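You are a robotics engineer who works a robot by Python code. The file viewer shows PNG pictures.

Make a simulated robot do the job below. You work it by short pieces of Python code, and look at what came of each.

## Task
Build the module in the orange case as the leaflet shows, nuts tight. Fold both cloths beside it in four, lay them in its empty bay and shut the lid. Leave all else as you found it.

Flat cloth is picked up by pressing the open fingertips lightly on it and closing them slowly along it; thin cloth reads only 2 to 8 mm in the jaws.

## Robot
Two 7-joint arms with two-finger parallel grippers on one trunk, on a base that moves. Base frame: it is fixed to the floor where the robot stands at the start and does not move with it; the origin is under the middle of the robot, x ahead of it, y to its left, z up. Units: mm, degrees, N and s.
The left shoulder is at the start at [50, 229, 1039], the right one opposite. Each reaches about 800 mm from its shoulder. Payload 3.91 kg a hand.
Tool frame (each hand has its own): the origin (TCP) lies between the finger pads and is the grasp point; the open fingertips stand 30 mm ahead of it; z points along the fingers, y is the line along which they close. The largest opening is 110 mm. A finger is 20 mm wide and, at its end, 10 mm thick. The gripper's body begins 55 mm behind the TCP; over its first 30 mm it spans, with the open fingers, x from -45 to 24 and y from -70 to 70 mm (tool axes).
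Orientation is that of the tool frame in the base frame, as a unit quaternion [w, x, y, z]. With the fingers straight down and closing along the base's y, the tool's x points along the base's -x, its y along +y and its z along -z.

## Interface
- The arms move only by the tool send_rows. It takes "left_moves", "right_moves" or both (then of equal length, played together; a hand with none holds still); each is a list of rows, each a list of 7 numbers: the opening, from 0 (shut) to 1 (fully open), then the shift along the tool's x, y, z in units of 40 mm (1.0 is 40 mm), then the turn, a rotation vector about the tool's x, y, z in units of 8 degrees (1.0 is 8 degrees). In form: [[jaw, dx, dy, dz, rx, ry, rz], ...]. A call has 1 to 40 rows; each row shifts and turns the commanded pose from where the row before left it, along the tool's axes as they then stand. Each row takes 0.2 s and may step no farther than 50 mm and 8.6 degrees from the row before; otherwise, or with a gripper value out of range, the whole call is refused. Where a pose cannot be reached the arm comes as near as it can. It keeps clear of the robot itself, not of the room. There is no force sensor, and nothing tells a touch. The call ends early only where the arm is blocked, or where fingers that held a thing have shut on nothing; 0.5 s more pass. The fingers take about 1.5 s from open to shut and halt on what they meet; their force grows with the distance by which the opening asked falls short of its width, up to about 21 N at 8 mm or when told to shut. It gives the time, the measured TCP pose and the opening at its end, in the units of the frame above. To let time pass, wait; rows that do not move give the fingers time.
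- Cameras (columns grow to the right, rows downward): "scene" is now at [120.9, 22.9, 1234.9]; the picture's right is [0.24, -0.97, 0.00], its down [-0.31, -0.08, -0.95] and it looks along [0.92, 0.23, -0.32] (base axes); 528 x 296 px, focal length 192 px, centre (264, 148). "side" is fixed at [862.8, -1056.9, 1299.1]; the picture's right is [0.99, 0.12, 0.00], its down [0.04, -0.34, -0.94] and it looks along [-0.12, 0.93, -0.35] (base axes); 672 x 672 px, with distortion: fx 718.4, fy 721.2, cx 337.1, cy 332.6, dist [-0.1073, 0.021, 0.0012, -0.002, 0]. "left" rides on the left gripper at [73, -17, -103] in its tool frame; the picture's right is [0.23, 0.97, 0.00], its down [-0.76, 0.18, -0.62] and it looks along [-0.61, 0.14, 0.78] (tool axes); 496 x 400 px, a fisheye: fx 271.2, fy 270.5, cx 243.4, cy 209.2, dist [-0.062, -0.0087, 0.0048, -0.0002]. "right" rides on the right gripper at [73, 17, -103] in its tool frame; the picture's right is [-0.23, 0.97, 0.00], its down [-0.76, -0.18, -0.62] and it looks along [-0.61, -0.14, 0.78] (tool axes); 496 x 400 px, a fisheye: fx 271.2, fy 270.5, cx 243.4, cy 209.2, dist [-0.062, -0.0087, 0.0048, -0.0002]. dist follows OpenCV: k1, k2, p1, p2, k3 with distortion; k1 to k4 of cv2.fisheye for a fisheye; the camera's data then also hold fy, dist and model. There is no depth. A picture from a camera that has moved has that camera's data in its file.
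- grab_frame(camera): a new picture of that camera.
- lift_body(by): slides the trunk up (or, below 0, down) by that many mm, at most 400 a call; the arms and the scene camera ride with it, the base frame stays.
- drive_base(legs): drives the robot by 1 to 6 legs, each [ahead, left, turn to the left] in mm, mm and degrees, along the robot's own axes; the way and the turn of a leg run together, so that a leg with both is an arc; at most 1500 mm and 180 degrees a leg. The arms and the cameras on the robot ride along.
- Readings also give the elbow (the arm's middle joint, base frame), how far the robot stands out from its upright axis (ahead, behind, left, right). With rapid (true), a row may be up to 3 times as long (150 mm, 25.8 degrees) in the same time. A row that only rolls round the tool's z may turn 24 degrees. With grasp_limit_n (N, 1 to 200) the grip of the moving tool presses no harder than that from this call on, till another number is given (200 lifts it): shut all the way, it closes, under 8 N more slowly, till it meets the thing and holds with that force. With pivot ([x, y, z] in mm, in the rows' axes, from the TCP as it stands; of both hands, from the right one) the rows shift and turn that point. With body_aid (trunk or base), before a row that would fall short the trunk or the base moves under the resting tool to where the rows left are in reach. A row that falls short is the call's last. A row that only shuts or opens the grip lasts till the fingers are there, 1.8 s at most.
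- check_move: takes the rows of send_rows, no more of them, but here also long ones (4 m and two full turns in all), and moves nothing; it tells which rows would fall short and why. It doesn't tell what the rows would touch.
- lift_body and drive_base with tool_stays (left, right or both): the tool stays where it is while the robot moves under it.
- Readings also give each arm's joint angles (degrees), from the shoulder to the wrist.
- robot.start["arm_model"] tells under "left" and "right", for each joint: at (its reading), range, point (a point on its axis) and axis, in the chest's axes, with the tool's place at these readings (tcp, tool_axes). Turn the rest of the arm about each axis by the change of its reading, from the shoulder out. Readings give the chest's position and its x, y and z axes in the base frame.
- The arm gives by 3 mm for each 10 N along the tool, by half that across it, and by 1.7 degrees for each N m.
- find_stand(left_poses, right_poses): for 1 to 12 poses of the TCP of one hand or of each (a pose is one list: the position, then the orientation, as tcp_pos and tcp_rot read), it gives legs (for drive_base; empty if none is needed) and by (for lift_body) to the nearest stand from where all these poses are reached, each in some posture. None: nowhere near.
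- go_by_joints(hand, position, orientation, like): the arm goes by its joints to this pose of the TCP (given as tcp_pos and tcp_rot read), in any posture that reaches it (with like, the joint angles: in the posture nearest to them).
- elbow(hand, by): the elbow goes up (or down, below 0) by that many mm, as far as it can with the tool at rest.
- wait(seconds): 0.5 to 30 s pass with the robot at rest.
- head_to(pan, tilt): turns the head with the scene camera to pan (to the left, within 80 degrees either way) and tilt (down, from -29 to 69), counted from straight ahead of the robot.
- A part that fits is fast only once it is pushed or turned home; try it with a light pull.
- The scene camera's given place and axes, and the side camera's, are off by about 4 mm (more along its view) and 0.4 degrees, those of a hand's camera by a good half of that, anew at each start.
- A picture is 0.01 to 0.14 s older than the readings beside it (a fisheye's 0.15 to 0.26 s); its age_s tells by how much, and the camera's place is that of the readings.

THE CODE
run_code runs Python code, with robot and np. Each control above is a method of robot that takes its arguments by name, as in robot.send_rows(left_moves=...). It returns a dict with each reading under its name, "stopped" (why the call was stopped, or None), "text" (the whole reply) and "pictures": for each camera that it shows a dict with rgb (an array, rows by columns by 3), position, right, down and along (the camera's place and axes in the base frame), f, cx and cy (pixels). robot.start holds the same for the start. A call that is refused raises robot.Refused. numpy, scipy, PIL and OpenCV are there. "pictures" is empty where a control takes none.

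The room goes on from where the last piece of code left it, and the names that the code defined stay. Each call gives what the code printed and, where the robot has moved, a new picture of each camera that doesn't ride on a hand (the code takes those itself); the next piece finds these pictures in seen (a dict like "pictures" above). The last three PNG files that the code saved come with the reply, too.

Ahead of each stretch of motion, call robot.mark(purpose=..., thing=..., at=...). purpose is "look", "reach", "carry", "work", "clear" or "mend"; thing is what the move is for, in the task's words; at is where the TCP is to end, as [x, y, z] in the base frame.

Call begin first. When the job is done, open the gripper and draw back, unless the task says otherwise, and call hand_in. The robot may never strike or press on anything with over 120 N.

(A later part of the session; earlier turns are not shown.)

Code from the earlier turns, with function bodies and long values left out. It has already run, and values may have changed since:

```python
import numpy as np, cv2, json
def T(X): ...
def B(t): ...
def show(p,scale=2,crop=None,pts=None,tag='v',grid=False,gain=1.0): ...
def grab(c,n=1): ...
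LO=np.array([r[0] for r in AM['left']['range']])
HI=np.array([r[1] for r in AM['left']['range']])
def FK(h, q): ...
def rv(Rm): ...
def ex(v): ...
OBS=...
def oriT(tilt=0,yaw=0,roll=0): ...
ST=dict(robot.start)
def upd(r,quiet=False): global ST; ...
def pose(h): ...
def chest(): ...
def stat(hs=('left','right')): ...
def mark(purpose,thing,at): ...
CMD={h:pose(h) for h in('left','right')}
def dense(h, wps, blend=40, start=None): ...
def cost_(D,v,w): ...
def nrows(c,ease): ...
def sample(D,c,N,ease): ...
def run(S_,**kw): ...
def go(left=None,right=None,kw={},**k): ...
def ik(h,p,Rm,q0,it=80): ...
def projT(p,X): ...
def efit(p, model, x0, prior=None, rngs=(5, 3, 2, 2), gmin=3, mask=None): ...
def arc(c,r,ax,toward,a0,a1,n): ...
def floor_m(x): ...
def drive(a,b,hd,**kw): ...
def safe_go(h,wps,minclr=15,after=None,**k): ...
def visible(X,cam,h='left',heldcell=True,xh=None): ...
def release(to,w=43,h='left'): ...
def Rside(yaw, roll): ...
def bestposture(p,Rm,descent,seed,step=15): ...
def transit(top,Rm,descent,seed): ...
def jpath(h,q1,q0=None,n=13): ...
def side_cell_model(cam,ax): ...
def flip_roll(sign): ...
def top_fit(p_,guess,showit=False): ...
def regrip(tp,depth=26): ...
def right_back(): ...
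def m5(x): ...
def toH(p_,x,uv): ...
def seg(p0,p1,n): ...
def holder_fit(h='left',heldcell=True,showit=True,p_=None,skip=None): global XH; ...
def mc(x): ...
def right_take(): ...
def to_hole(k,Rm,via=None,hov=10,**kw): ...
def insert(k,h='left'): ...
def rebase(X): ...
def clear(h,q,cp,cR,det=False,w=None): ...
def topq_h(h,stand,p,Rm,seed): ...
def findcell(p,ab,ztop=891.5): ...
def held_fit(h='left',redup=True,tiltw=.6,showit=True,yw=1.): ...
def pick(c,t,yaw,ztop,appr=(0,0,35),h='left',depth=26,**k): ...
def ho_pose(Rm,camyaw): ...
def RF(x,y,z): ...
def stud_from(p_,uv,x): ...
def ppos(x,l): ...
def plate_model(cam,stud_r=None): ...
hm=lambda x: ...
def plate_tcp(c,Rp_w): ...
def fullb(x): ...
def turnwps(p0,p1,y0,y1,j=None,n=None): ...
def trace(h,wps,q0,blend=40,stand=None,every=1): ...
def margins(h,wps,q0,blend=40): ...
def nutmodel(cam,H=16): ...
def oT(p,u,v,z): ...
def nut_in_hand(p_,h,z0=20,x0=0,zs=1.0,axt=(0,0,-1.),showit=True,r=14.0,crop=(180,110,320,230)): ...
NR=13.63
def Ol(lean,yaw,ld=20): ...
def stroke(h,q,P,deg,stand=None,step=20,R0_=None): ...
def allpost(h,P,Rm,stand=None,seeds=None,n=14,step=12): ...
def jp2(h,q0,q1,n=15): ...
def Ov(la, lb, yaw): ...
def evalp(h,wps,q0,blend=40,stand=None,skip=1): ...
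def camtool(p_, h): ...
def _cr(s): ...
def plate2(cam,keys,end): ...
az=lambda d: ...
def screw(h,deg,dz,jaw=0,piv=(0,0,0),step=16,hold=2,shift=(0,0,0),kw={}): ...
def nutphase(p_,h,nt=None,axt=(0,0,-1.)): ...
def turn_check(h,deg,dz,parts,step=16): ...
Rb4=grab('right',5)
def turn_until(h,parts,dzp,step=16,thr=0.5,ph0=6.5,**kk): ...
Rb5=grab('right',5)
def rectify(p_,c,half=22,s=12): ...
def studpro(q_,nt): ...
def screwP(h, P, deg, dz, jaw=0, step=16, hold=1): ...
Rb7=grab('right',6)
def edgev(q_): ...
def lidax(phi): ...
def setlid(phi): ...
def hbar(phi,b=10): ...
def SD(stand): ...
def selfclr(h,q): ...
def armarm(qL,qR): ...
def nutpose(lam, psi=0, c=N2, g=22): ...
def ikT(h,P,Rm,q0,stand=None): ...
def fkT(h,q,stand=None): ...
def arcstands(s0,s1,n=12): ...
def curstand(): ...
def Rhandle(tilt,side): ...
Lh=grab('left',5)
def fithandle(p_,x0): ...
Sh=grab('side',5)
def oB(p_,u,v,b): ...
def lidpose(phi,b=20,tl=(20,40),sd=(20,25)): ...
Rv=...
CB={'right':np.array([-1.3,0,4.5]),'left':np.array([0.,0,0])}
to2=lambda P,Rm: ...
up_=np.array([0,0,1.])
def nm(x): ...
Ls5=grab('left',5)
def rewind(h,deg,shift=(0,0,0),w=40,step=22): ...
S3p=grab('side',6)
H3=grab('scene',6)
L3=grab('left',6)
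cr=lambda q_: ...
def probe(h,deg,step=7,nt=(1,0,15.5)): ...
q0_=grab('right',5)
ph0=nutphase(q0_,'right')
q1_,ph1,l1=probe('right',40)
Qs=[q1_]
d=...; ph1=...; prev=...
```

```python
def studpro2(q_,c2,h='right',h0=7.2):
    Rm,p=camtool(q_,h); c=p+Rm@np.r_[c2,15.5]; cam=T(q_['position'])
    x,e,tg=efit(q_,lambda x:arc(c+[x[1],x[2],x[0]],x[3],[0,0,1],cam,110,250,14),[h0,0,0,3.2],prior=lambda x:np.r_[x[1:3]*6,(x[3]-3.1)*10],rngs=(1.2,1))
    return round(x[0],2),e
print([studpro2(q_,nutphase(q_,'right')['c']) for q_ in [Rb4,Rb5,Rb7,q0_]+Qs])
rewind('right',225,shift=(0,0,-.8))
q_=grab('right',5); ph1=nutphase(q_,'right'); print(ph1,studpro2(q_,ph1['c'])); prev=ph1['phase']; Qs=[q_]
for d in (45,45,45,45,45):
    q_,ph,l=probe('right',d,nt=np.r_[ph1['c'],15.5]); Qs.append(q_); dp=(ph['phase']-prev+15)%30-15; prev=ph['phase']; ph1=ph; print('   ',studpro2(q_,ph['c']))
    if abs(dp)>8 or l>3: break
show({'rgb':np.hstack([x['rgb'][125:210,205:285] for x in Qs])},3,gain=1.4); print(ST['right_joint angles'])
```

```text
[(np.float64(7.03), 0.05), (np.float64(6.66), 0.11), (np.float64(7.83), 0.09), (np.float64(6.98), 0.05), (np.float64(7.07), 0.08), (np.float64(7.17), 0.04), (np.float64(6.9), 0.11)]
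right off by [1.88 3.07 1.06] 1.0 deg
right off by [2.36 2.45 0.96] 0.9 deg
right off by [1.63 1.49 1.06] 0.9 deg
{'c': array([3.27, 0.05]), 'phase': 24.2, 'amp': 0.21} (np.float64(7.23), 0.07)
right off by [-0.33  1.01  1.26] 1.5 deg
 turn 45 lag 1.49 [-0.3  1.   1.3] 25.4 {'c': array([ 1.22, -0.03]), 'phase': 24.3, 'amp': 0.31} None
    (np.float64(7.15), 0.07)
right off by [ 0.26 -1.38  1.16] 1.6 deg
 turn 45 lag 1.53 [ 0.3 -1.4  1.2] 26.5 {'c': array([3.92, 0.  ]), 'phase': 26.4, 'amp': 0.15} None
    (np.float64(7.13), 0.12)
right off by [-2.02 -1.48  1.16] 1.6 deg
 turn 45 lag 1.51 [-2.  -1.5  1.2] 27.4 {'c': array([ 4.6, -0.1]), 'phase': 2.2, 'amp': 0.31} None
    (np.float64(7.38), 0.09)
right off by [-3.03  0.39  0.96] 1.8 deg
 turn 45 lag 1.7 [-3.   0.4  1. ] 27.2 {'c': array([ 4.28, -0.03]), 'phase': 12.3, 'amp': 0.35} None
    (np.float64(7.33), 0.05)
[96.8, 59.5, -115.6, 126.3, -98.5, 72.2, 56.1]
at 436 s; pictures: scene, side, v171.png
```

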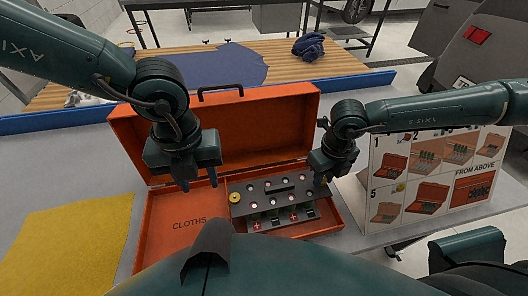

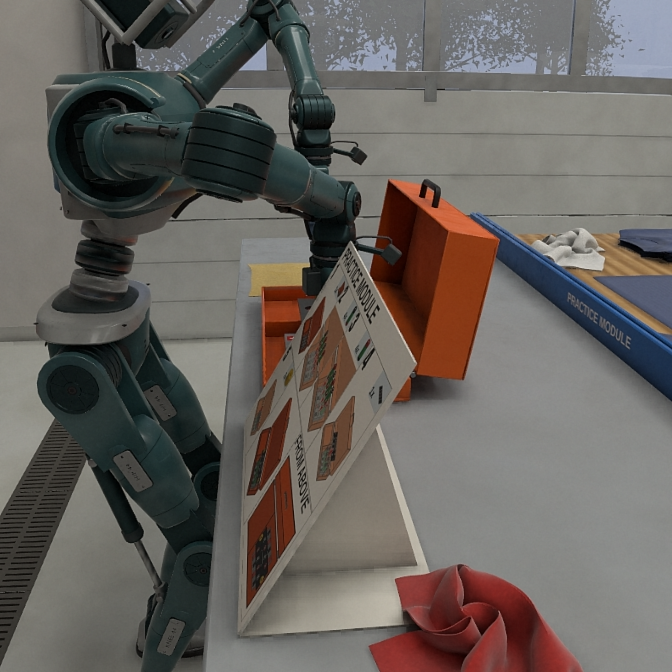

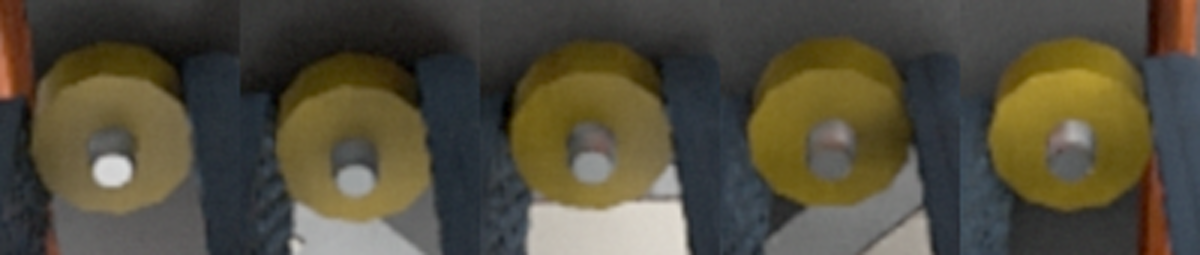

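```python
for d in (13,13,13):
    q_,ph,l=probe('right',d,nt=np.r_[ph1['c'],15.5]); dp=(ph['phase']-prev+10)%30-10; prev=ph['phase']; ph1=ph; print('   slip',round(dp,1),studpro2(q_,ph['c']))
    if dp>10: break
L4=grab('left',6); show({'rgb':np.hstack([cr(L3),cr(L4)])},2.5,gain=1.3)
S4p=grab('side',6); d=np.abs(S4p['rgb'].astype(int)-S3p['rgb']).clip(0,60)*4; show({'rgb':d.astype(np.uint8)},2,(230,150,530,450))
```

```text
right off by [-3.78  1.17  1.06] 1.6 deg
 turn 13 lag 1.49 [-3.8  1.2  1.1] 26.6 {'c': array([ 4.65, -0.24]), 'phase': 25.8, 'amp': 0.3} None
   slip 13.5 (np.float64(6.93), 0.04)
at 437 s; pictures: scene, side, v172.png, v173.png
```

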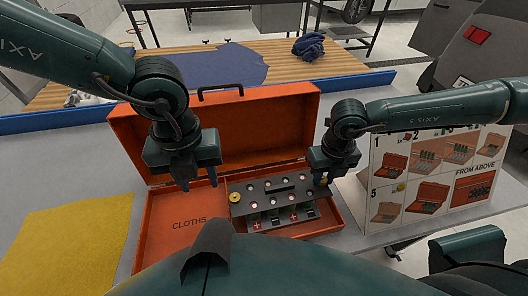

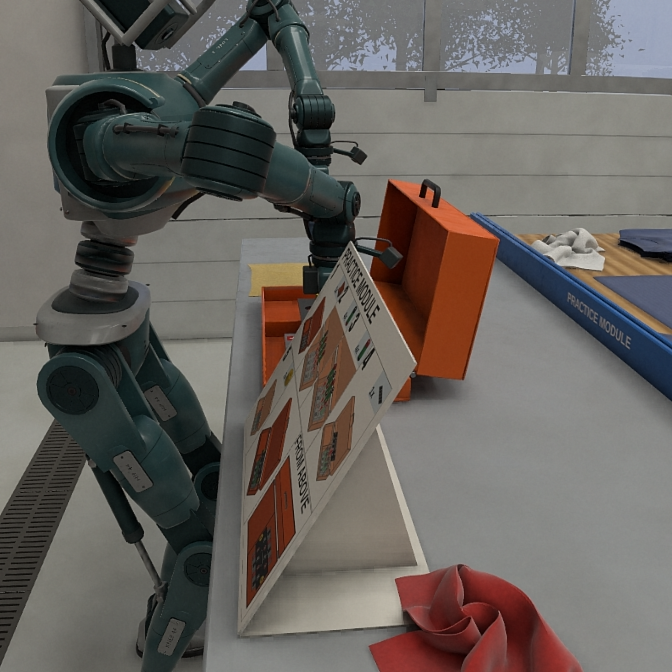

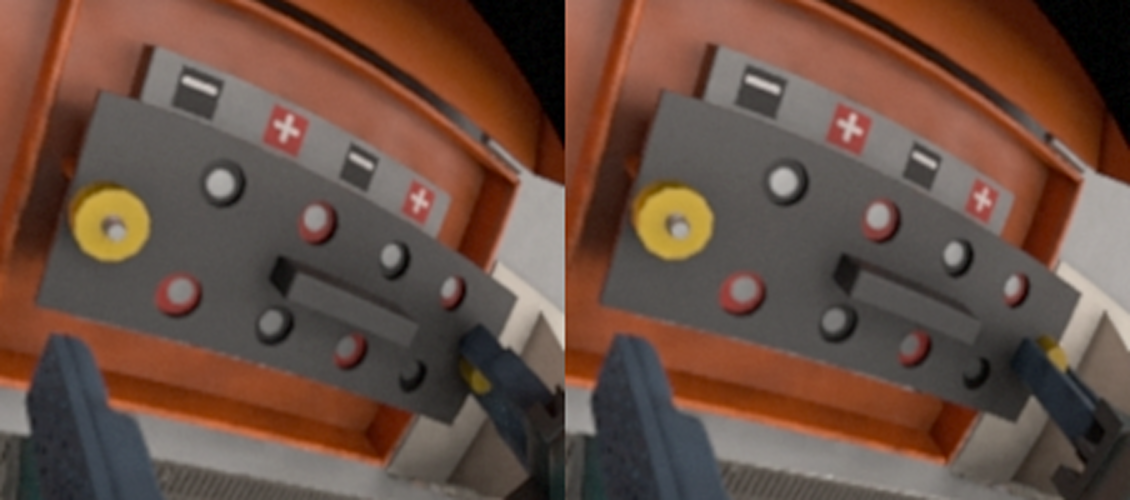

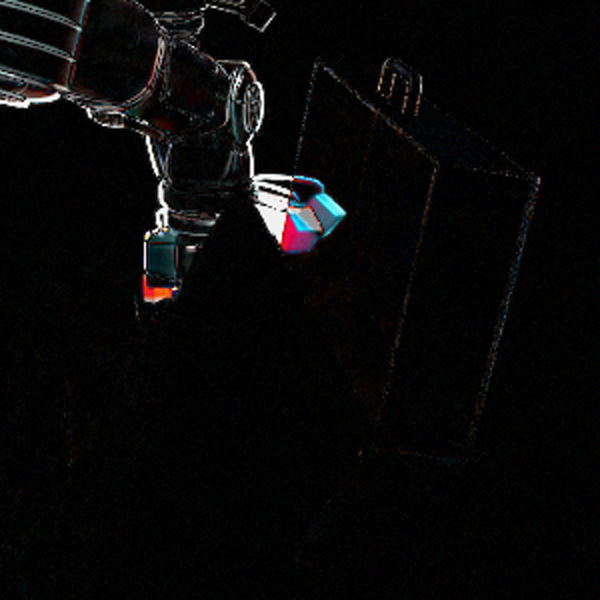

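```python
cam=T(L4['position']); Rc,pc=camtool(L4,'left'); p,Rm=pose('left'); tw=cam+Rc[:,0]*500
xl,e,tg=efit(L4,lambda x:arc(x[:3],13.63,up_,cam,70,290,30),oT(L4,314.5,120.5,916),rngs=(4,3,2,1.5)); print('nut L top',xl,e,p-pc)
mp=plate2(cam,['B1','F1','B2'],1); xp,e,tg=efit(L4,mp,np.array([xl[0],xl[1]-119.4,903,0,0,1]),prior=lambda x:x[3:5]*3,rngs=(4,3,2,1.5)); print('plate',xp,e)
def tips(p_,h,w):
    Rc,pc=camtool(p_,h); return projT(p_,pc+np.array([[x,s*w/2,30] for s in(1,-1) for x in(10,-10)]+[[10,s*(w/2+10),30] for s in(1,-1)])@Rc.T)
show(Lh,6,(165,125,335,215),pts=tips(Lh,'left',56.2),grid=10,gain=1.3); show(Rv,6,(160,125,330,215),pts=tips(Rv,'right',56.2),grid=10,gain=1.3)
```

```text
nut L top [704.31  22.62 923.7 ] 0.09 [-0.65 -0.32  0.47]
plate [704.93 -97.04 905.49  -0.02  -0.09   0.31] 0.32
at 437 s; pictures: v174.png, v175.png
```

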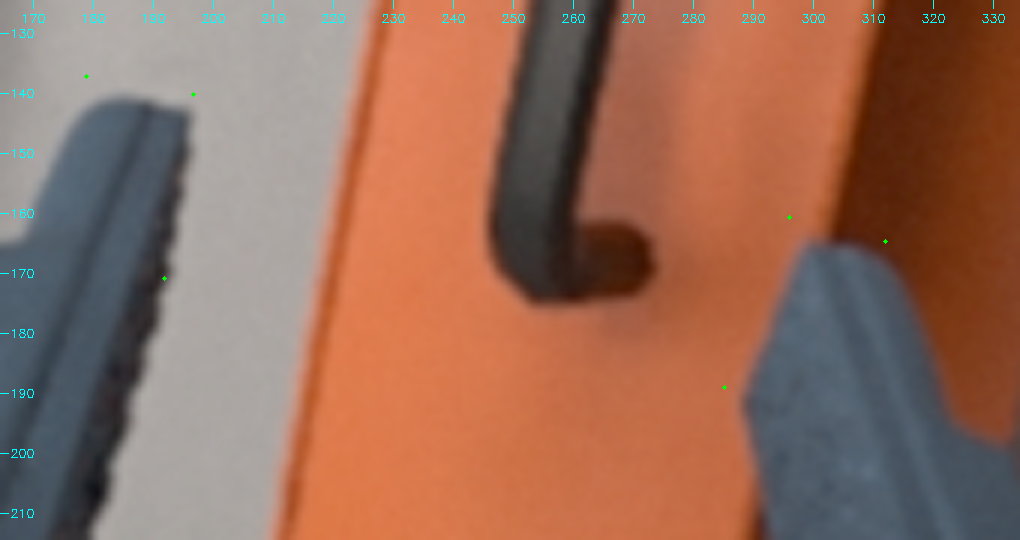

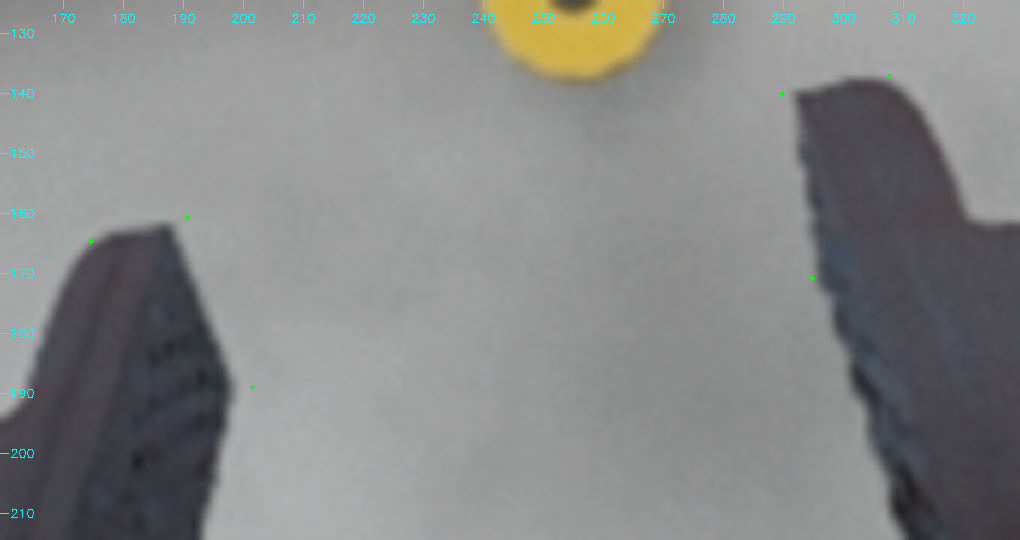

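```python
CB['left']=np.array([.8,-.8,4.0])
uv=projT(L4,xl)[0]; nl=oT(L4,*uv,920.5)+Rm@CB['left']+(p-pc); print(nl)
RLn=CMD['left'][1]; Pn=nl+[0,0,20]
c0,R0=CMD['right']; mark('clear','second nut',[660,-170,1060])
run({'right':[(c0,R0,42)]*2})
mark('reach','first nut',Pn)
wr=[(c0+[0,0,45],R0,44),([660,-170,1060],oriT(0,10,180),44)]; wl=[(Pn+[0,0,45],RLn,44),(Pn,RLn,42)]
sv=dict(OBS); [OBS.pop(k) for k in('plate','studL','studR')]
print(evalp('right',wr,ST['right_joint angles']),evalp('left',wl,ST['left_joint angles'])); OBS.update(sv)
go(left=wl,right=wr,v=22,blend=20,hold=2); stat()
L5=grab('left',6); ph=nutphase(L5,'left',nt=np.array([-.8,.8,16])); print(ph); xn=nut_in_hand(L5,'left',z0=16,x0=-.8,zs=.05,r=NR,crop=(170,110,320,230))
```

```text
[703.63  21.99 916.97]
right off by [-3.22 -3.16  1.06] 1.1 deg
{'q': array([ 113.,   56., -104.,  135.,  -77.,   85.,   67.]), 'lim': 9, 'step': 6, 'clr': 31, 'n': 6, 'j2': (56, 60)} {'q': array([ 122.,   -3., -137.,  109.,  -63.,   39.,   86.]), 'lim': 10, 'step': 5, 'clr': 42, 'n': 6, 'j2': (-3, 15)}
right off by [-1.39 -0.56 -3.7 ] 0.7 deg
t 439.9 chest [ 350.82   20.43 1203.4 ] hd -0.6 out [450.0, 300.0, 300.0, 540.0]
left [703.48  21.78 936.5 ] w 42.1 z [   0.    1. -100.] x [100.  -1.   0.] q [ 122.   -3. -136.  110.  -64.   40.   86.] elb [ 673.  215. 1354.] clr 16 ('studL', 'finger')
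right [ 658.61 -170.56 1056.3 ] w 43.7 z [   0.   -0. -100.] x [98. 19.  0.] q [ 112.   56. -104.  136.  -78.   84.   66.] elb [ 572. -457. 1271.] clr 80 ('leaf', 24)
{'c': array([-0.38,  0.87]), 'phase': 2.5, 'amp': 0.22}
nut in tool [-0.13  0.55 16.71 13.63  3.96] 0.23
at 440 s; pictures: scene, side, v176.png
```

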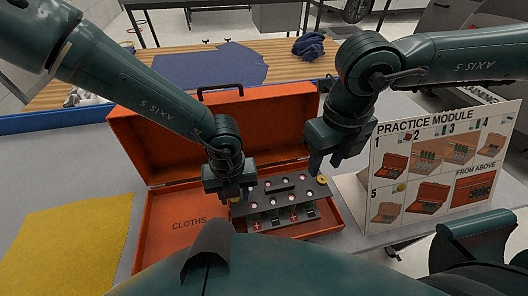

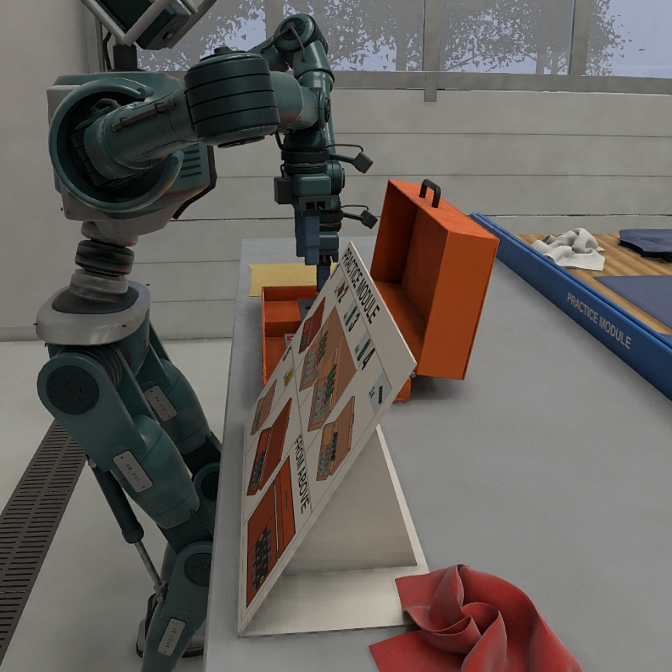

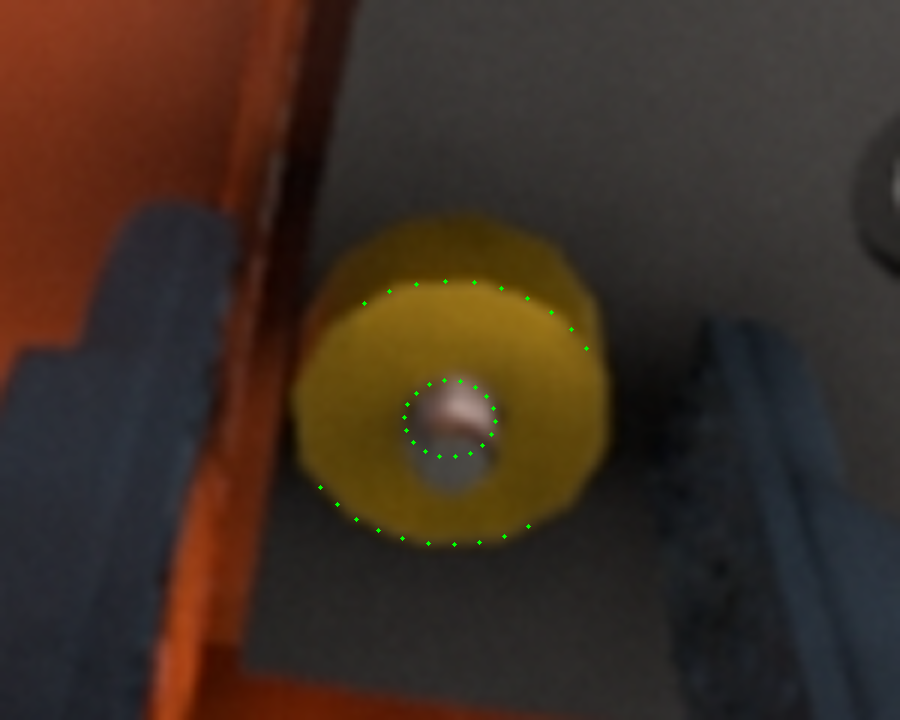

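```python
mark('work','first nut',Pn)
c0,R0=CMD['left']; run({'left':[(c0+[0,0,-1],R0,0)]*2})
q_=grab('left',5); ph1=nutphase(q_,'left',nt=np.array([-.4,.8,16])); prev=ph1['phase']; print(ph1,ST['left_width'],studpro2(q_,ph1['c'],'left'))
for d in (20,20,20):
    q_,ph,l=probe('left',d,nt=np.r_[ph1['c'],16]); dp=(ph['phase']-prev+6)%30-6; prev=ph['phase']; ph1=ph; print('   slip',round(dp,1),studpro2(q_,ph['c'],'left'))
    if dp>16: break
show(q_,6,(190,120,300,210),gain=1.4)
```

```text
{'c': array([-0.75,  0.99]), 'phase': 4.0, 'amp': 0.19} 27.0 (np.float64(6.68), 0.06)
 turn 20 lag 0.49 [ 0.1 -0.3  0.3] 25.4 {'c': array([-1. ,  1.1]), 'phase': 22.4, 'amp': 0.13} None
   slip 18.4 (np.float64(6.48), 0.06)
at 442 s; pictures: scene, side, v177.png
```

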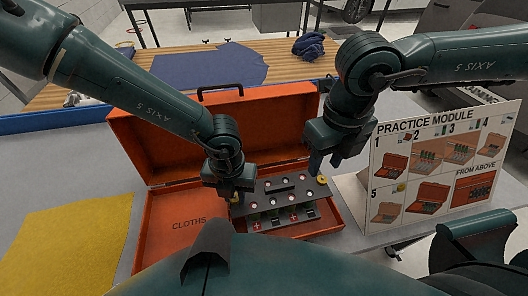

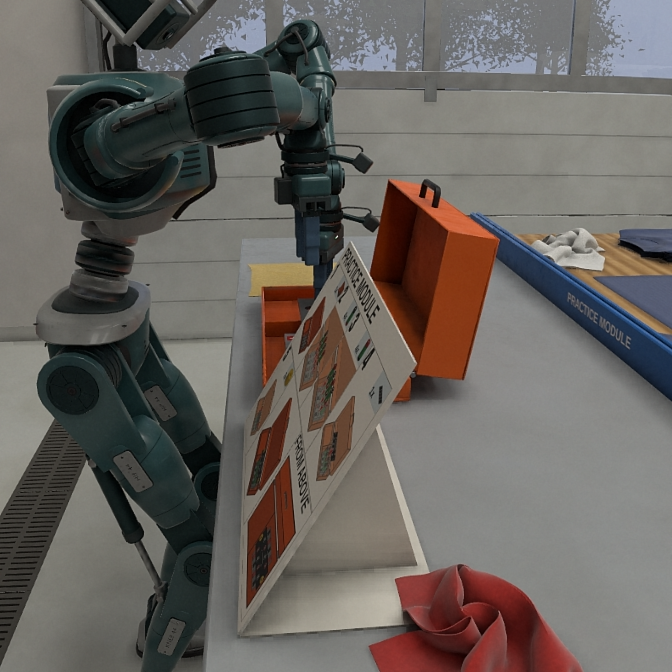

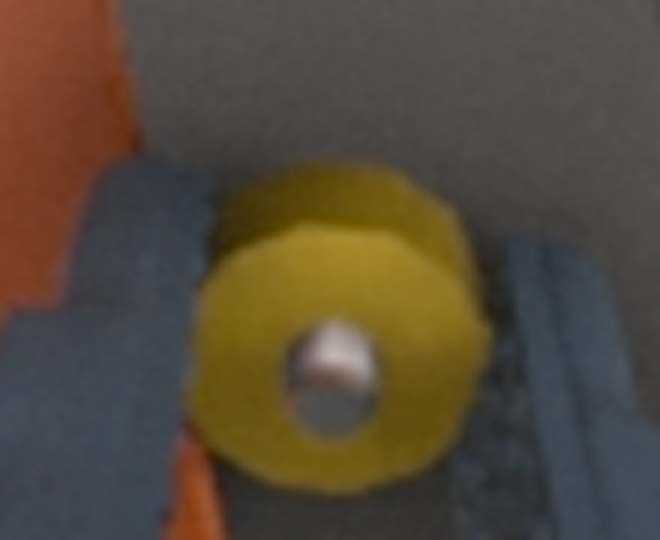

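```python
for d in (17,17):
    q_,ph,l=probe('left',d,nt=np.r_[ph1['c'],16]); dp=(ph['phase']-prev+6)%30-6; prev=ph['phase']; ph1=ph; print('   slip',round(dp,1),studpro2(q_,ph['c'],'left'))
show(q_,6,(190,120,300,210),gain=1.4)
```

```text
turn 17 lag 0.34 [ 0.1 -0.5  0.3] 27.0 {'c': array([-1.16,  0.98]), 'phase': 7.6, 'amp': 0.17} None
   slip 15.2 (np.float64(6.79), 0.04)
 turn 17 lag -0.27 [ 0.1 -0.6  0.2] 26.5 {'c': array([-1.2 ,  1.02]), 'phase': 25.6, 'amp': 0.25} None
   slip 18.0 (np.float64(6.76), 0.04)
at 444 s; pictures: scene, side, v178.png
```

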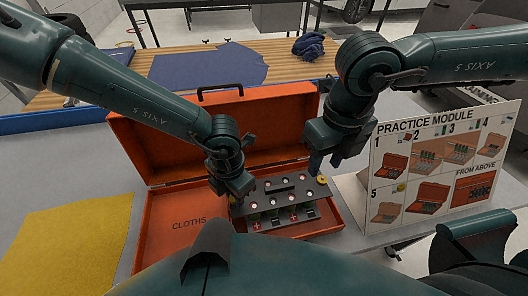

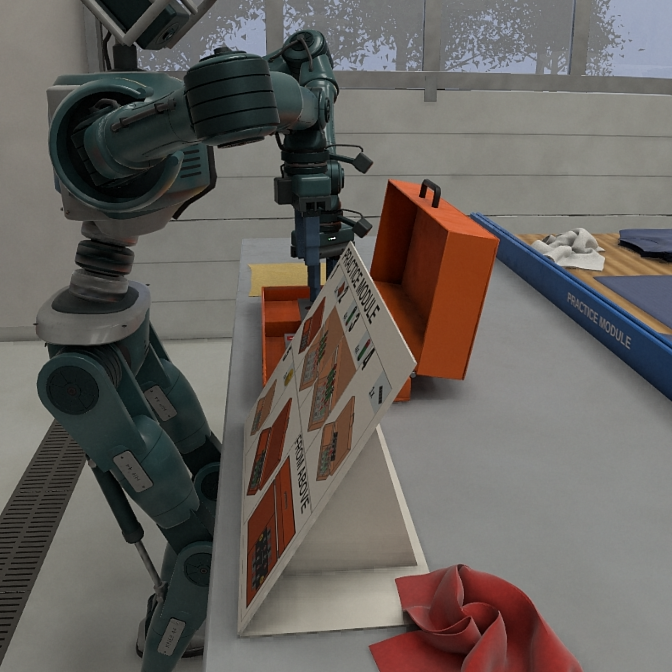

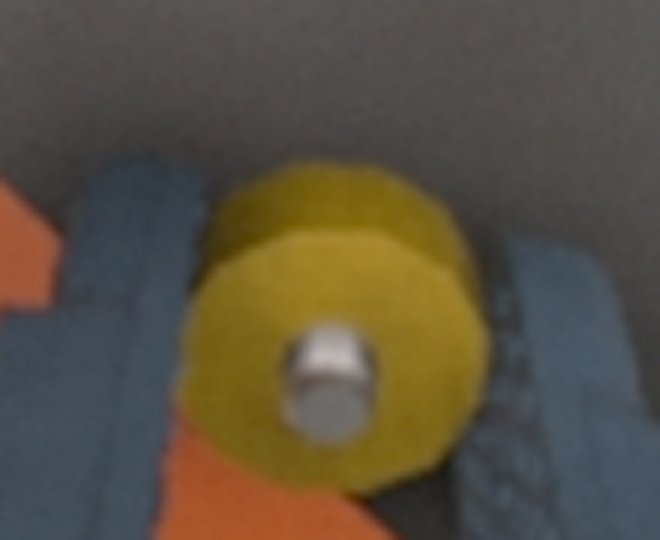

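```python
import linecache
hits=[(k,l.strip()[:150]) for k,v in linecache.cache.items() if len(v)>2 and 'site-packages' not in k and 'python3' not in k for l in v[2] if 'grasp_limit' in l and 'hits=' not in l]
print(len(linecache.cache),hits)
print(ST['text'])
print(pose('right')[0]-CMD['right'][0], np.degrees(rv(pose('right')[1]@CMD['right'][1].T)))
print(CMD['right'][1].T@CMD['right'][1]-np.eye(3))
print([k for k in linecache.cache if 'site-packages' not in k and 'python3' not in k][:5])
```

```text
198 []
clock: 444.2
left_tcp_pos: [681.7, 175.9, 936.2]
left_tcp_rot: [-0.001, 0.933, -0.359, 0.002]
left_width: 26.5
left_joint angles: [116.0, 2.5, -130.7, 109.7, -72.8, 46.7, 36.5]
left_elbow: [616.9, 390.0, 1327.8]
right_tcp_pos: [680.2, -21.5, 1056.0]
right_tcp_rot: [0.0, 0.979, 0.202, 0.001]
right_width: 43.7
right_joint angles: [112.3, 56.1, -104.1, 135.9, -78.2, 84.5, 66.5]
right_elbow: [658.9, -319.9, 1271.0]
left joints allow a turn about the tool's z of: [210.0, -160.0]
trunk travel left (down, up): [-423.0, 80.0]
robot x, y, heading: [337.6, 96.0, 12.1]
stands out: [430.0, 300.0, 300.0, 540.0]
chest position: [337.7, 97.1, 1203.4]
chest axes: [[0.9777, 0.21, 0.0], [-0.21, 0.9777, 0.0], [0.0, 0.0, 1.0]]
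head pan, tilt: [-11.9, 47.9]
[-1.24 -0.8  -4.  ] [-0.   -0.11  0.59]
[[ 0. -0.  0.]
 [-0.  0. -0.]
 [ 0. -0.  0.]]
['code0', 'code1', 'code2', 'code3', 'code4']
at 444 s; pictures: none, as the robot has not moved
```

```python
c0,R0=CMD['left']; mark('clear','first nut',[720,110,1020])
run({'left':[(c0,R0,42)]*2})
go(left=[(c0+[0,0,45],R0,40),([740,110,1020],oriT(0,0,180),36)],v=30,blend=20)
mark('reach','yellow cloth',[720,530,1020])
r=drive(330,440,0); print(r.get('stopped')); r=upd(robot.head_to(pan=0,tilt=52)); stat()
Hy=grab('scene',6); Ly=grab('left',5); Ry=grab('right',5)
show(Hy,2); show(Ly,2); show(Ry,2)
```

```text
None
t 453.0 chest [ 331.6   447.45 1203.3 ] hd -0.1 out [490.0, 300.0, 400.0, 540.0]
left [ 720.04  540.06 1020.2 ] w 36.4 z [   0.   -0. -100.] x [100.   0.   0.] q [ 125.   23. -129.  115.  -66.   58.   74.] elb [ 627.  783. 1361.] clr 245 ('lid', 26)
right [ 641.42  259.08 1055.7 ] w 43.7 z [   0.   -0. -100.] x [98. 19.  0.] q [ 112.   56. -104.  136.  -78.   84.   66.] elb [ 557.  -29. 1270.] clr 129 ('lid', 36)
at 453 s; pictures: scene, side, v179.png, v180.png, v181.png
```

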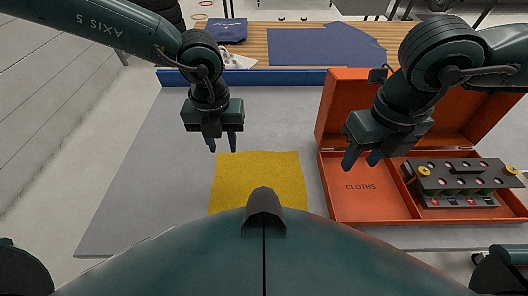

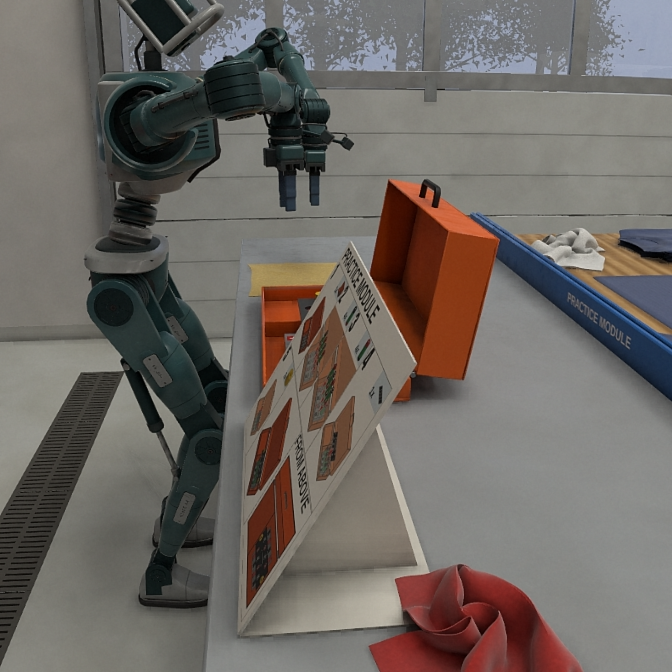

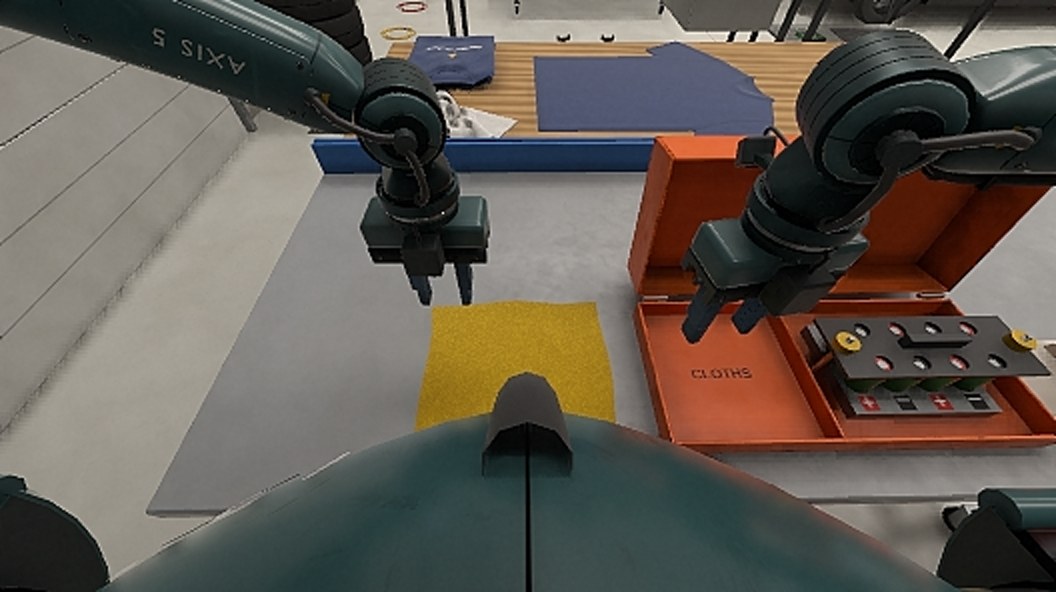

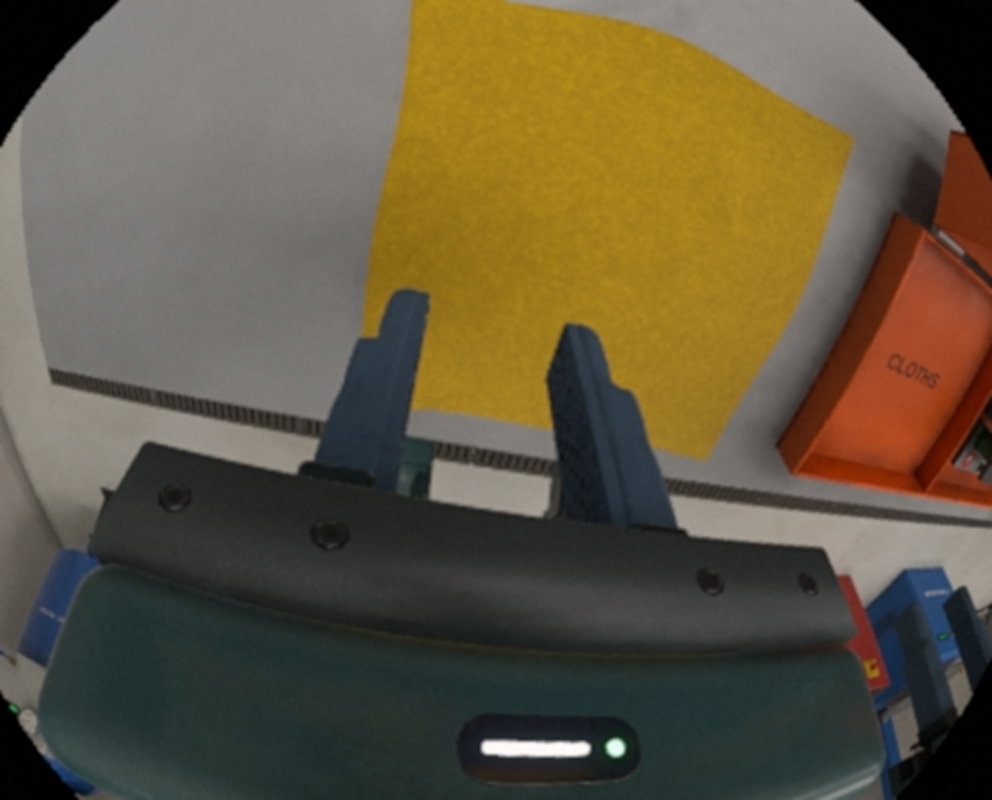

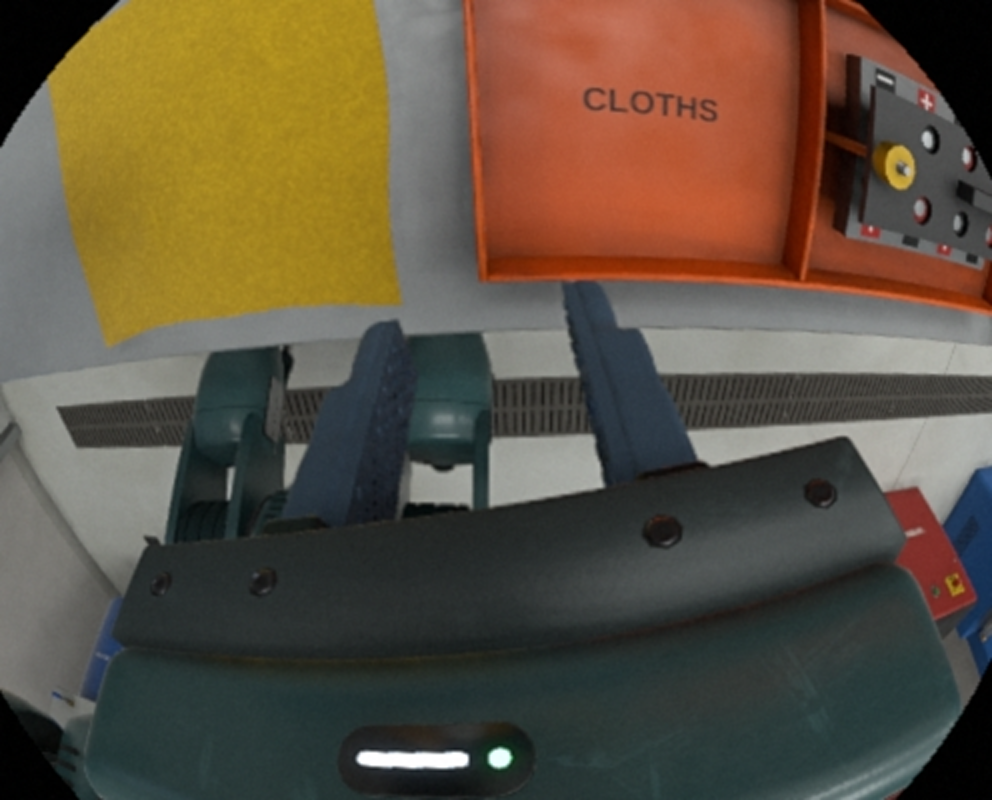

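```python
ZT={'left':821.8,'right':818.5,'scene':820,'side':820}
def fixcam(p_,h):
    if h not in CB or p_.get('fixed'): return p_
    q=dict(p_); Rc,pc=camtool(p_,h); q['position']=list(B(T(p_['position'])+Rc@CB[h])); q['fixed']=True; return q
def top(p_,h,box=(520,920,280,700),s=2.0,z=None,gain=1.0,pts=None,ret=False):
    p_=fixcam(p_,h); z=ZT[h] if z is None else z; a0,a1,b0,b1=box
    ga=a1-(np.arange(int((a1-a0)*s))+.5)/s; gb=b1-(np.arange(int((b1-b0)*s))+.5)/s; A,Bq=np.meshgrid(ga,gb,indexing='ij')
    X=np.c_[A.ravel(),Bq.ravel(),np.full(A.size,z)]; uv=projT(p_,X).astype(np.float32).reshape(A.shape+(2,))
    im=cv2.remap(p_['rgb'],uv[...,0],uv[...,1],cv2.INTER_CUBIC)
    if gain!=1: im=(255*(im/255.)**(1/gain)).astype(np.uint8)
    im=im.copy()
    for a in range(int(a0//50+1)*50,int(a1),50):
        y=int((a1-a)*s); cv2.putText(im,str(a),(2,y+4),0,.42,(0,255,255),1)
        for b in range(int(b0//50+1)*50,int(b1),50): cv2.drawMarker(im,(int((b1-b)*s),y),(0,255,255),cv2.MARKER_CROSS,7,1)
    for b in range(int(b0//50+1)*50,int(b1),50): cv2.putText(im,str(b),(int((b1-b)*s)-14,14),0,.42,(0,255,255),1)
    if pts is not None:
        for q in pts: cv2.circle(im,(int((b1-q[1])*s),int((a1-q[0])*s)),3,(0,255,0),-1)
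    if ret: return im
    show({'rgb':im},1)
def pT(p_,h,u,v,z=None): return oT(fixcam(p_,h),u,v,ZT[h]+1 if z is None else z)
print('L: FR',pT(Ly,'left',426.5,69),'NR',pT(Ly,'left',355,229.5))
print('R: NR',pT(Ry,'right',200.5,151.5),'NL',pT(Ry,'right',54,173))
print('H: FL',pT(Hy,'scene',216,153.5),'FR',pT(Hy,'scene',298,151))
show({'rgb':np.hstack([top(Ly,'left',s=1.4,ret=True),top(Ry,'right',s=1.4,ret=True)])},1); top(Hy,'scene',s=1.4)
```

```text
L: FR [844.1  326.78 822.8 ] NR [566.08 318.38 822.8 ]
R: NR [552.73 321.58 819.5 ] NL [543.27 598.55 819.5 ]
H: FL [826.55 608.11 821.  ] FR [835.63 327.74 821.  ]
at 453 s; pictures: v182.png, v183.png
```

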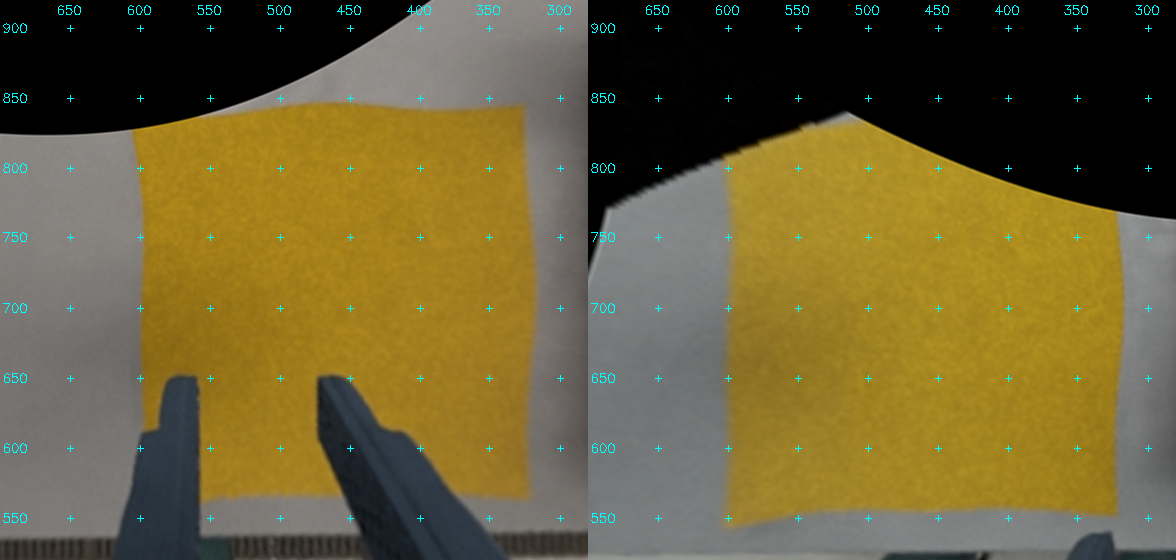

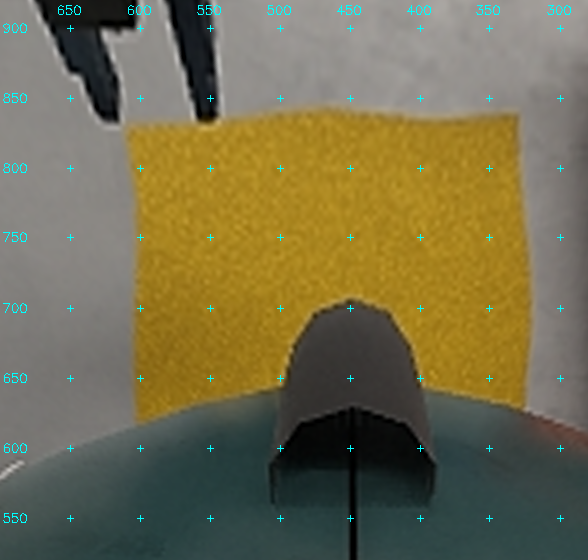

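```python
cp,cR=chest(); RV=oriT(0,0,180)
def both(wl,wr,qL=None,qR=None,stand=None,blend=30,v=42,verbose=False):
    cp,cR=SD(stand) if stand else chest(); q={'left':np.array(ST['left_joint angles'] if qL is None else qL,float),'right':np.array(ST['right_joint angles'] if qR is None else qR,float)}
    D={}; C={}
    for h,w in(('left',wl),('right',wr)):
        p,Rm=FK(h,q[h])[:2]; st=(p@cR.T+cp,cR@Rm); D[h]=dense(h,w or [(st[0],st[1])],blend,start=st); C[h]=cost_(D[h],v,8)
    N=max(max(nrows(C[h],True) for h in D),3); Sx={h:sample(D[h],C[h],N,True) for h in D}; o={h:dict(e=0,lim=99,clr=(999,),self=999) for h in D}; aa=999
    for i in range(N):
        for h in D:
            p,Rm,j=Sx[h][i]; q[h],e=ik(h,cR.T@(p-cp),cR.T@Rm,q[h]); c=clear(h,q[h],cp,cR,True); x=o[h]
            x['e']=max(x['e'],round(e,1)); x['lim']=min(x['lim'],round(min((q[h]-LO).min(),(HI-q[h]).min()))); x['self']=min(x['self'],round(selfclr(h,q[h])))
            if c[0]<x['clr'][0]: x['clr']=(round(c[0]),)+c[1:]
        aa=min(aa,round(armarm(q['left'],q['right'])))
    for h in D: print('  ',h,q[h].round(),{k:(v if k=='clr' else float(v)) for k,v in o[h].items()})
    print('   arms',aa,'rows',N); return q['left'],q['right']
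def Rb_(t,yaw=0): return ex(np.radians([t,0,0]))@oriT(0,yaw,180)   # t>0: fingers lean toward +b
zl=ZT['left']+30; zr=ZT['right']+30
print('to pinch'); qL,qR=both([([830,352,zl+40],RV),([830,352,zl],RV)],[([580,345,zr+70],RV),([568,350,zr],RV)])
print('fold 1'); qL,qR=both([([827,450,zl+72],RV),([823,545,zl+18],RV)],[([565,450,zr+72],RV),([561,545,zr+18],RV)],qL,qR)
print('to far edge'); RL2=oriT(0,90,180); RR2=oriT(0,-90,180)
qL,qR=both([([800,600,zl+70],oriT(0,45,180)),([805,580,zl+40],RL2),([805,580,zl],RL2)],[([620,470,zr+80],oriT(0,-30,180)),([800,460,zr+40],RR2),([800,460,zr],RR2)],qL,qR)
print('fold 2'); qL,qR=both([([700,580,zl+72],RL2),([610,580,zl+18],RL2),([590,580,zl],RL2)],[([690,460,zr+72],RR2),([600,460,zr+18],RR2),([580,460,zr],RR2)],qL,qR)
```

```text
to pinch
   left [  87.  -17. -128.   47.  -64.   62.   58.] {'e': 0.0, 'lim': 6.0, 'clr': (33, 'lid', 26), 'self': 58.0}
   right [  82.   28. -123.  133. -122.   70.  112.] {'e': 0.0, 'lim': 4.0, 'clr': (51, 'case', 24), 'self': 54.0}
   arms 78 rows 9
fold 1
   left [ 101.   14. -135.   83.  -71.   51.   59.] {'e': 0.0, 'lim': 9.0, 'clr': (48, 'lid', 26), 'self': 67.0}
   right [  78.   -8. -110.  106. -107.   76.  117.] {'e': 0.0, 'lim': 12.0, 'clr': (70, 'case', 24), 'self': 48.0}
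   arms 118 rows 7
to far edge
   left [ 104.   14. -145.   89.  -67.   41.  147.] {'e': 0.0, 'lim': 2.0, 'clr': (85, 'table', 24), 'self': 126.0}
   right [  76.    7. -101.   74. -101.   74.  159.] {'e': 0.0, 'lim': 12.0, 'clr': (81, 'table', 24), 'self': 55.0}
   arms 25 rows 14
fold 2
   left [ 106.   26. -145.  124.  -89.   39.  170.] {'e': 51.5, 'lim': 2.0, 'clr': (76, 'table', 26), 'self': 109.0}
   right [  26.   10.  -69.  117. -149.  113.  170.] {'e': 6.8, 'lim': 2.0, 'clr': (41, 'case', 5), 'self': 51.0}
   arms 25 rows 8
at 453 s; pictures: none, as the robot has not moved
```

```python
mark('reach','yellow cloth',[568,350,zr])
go(left=[([825,360,zl+55],RV,34),([830,353,zl+8],RV,34)],right=[([580,345,zr+70],RV,34),([568,350,zr+8],RV,34)],blend=30,hold=2)
stat(); OFF={h:pose(h)[0]-CMD[h][0] for h in CMD}; print(OFF)
Ly=grab('left',5); Ry=grab('right',5)
def feet(h,w=None,at=None):
    p,Rm=pose(h) if at is None else at; w=ST[h+'_width'] if w is None else w
    return p+np.array([[x,s*(w/2+t),30] for s in(1,-1) for t in(0,10) for x in(-10,10)])@Rm.T
show({'rgb':np.hstack([top(Ly,'left',(780,880,290,420),4,pts=feet('left'),ret=True),top(Ry,'right',(520,620,290,420),4,pts=feet('right'),ret=True)])},1)
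show(Ly,2)
```

```text
t 455.1 chest [ 331.47  447.79 1203.7 ] hd -0.1 out [600.0, 300.0, 300.0, 430.0]
left [829.4  352.88 859.4 ] w 33.5 z [  -0.   -0. -100.] x [100.  -0.  -0.] q [  85.  -14. -120.   48.  -74.   66.   60.] elb [ 676.  583. 1168.] clr 35 ('lid', 26)
right [566.92 350.02 856.2 ] w 34.7 z [   0.   -0. -100.] x [100.   0.   0.] q [  83.   28. -122.  134. -121.   70.  113.] elb [ 658.   86. 1158.] clr 58 ('case', 24)
{'left': array([-0.6 , -0.12, -0.4 ]), 'right': array([-1.08,  0.02, -0.3 ])}
at 455 s; pictures: scene, side, v184.png, v185.png
```

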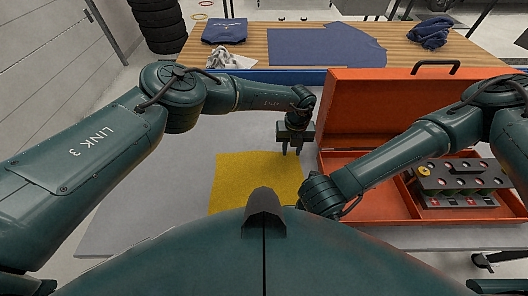

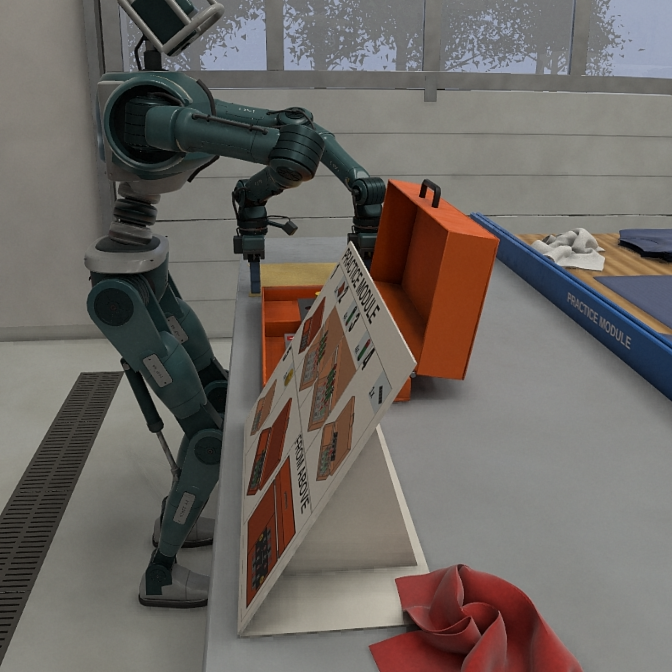

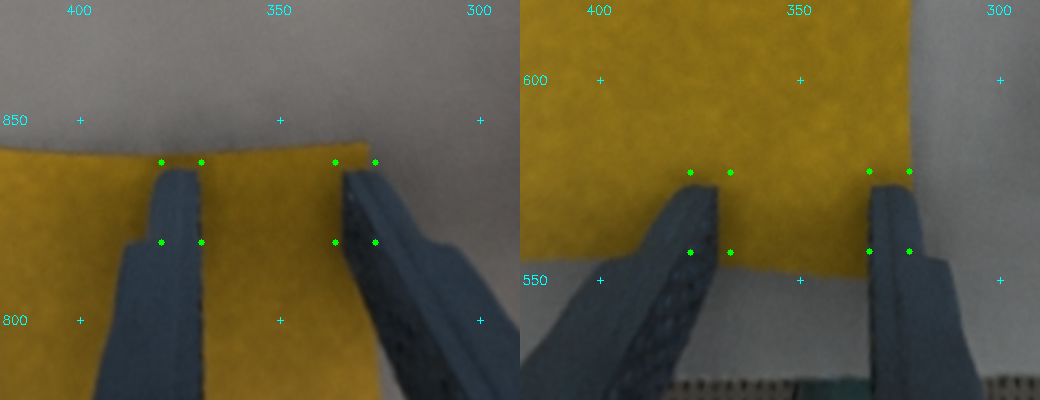

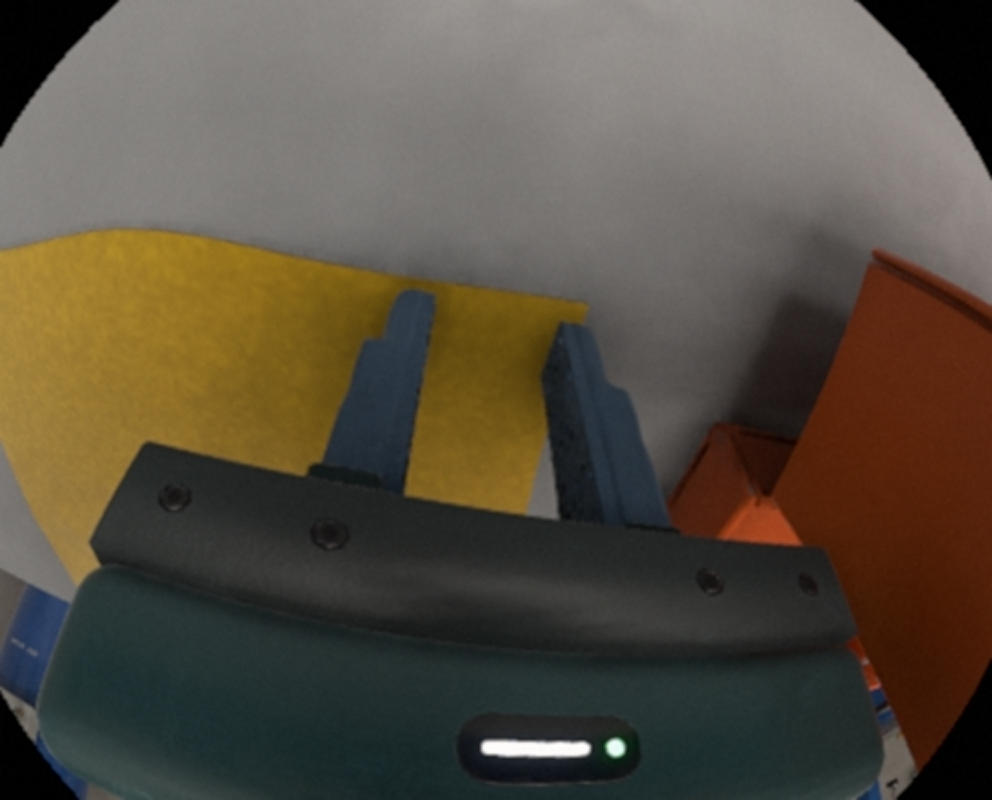

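```python
def lags(): return {h:(pose(h)[0]-CMD[h][0]-OFF[h]).round(1) for h in CMD}
mark('work','yellow cloth',[568,351,zr-1])
go(left=[([829,355,zl-1],RV,34)],right=[([568.5,351,zr-1],RV,34)],v=4,hold=2)
print(lags(),pose('left')[0],pose('right')[0])
```

```text
left off by [ 0.16 -0.43  4.2 ] 0.3 deg
right off by [-0.7   1.08  4.2 ] 0.4 deg
{'left': array([ 0.8, -0.3,  4.6]), 'right': array([0.4, 1.1, 4.5])} [829.16 354.57 855.  ] [567.8  352.08 851.7 ]
at 457 s; pictures: scene, side
```

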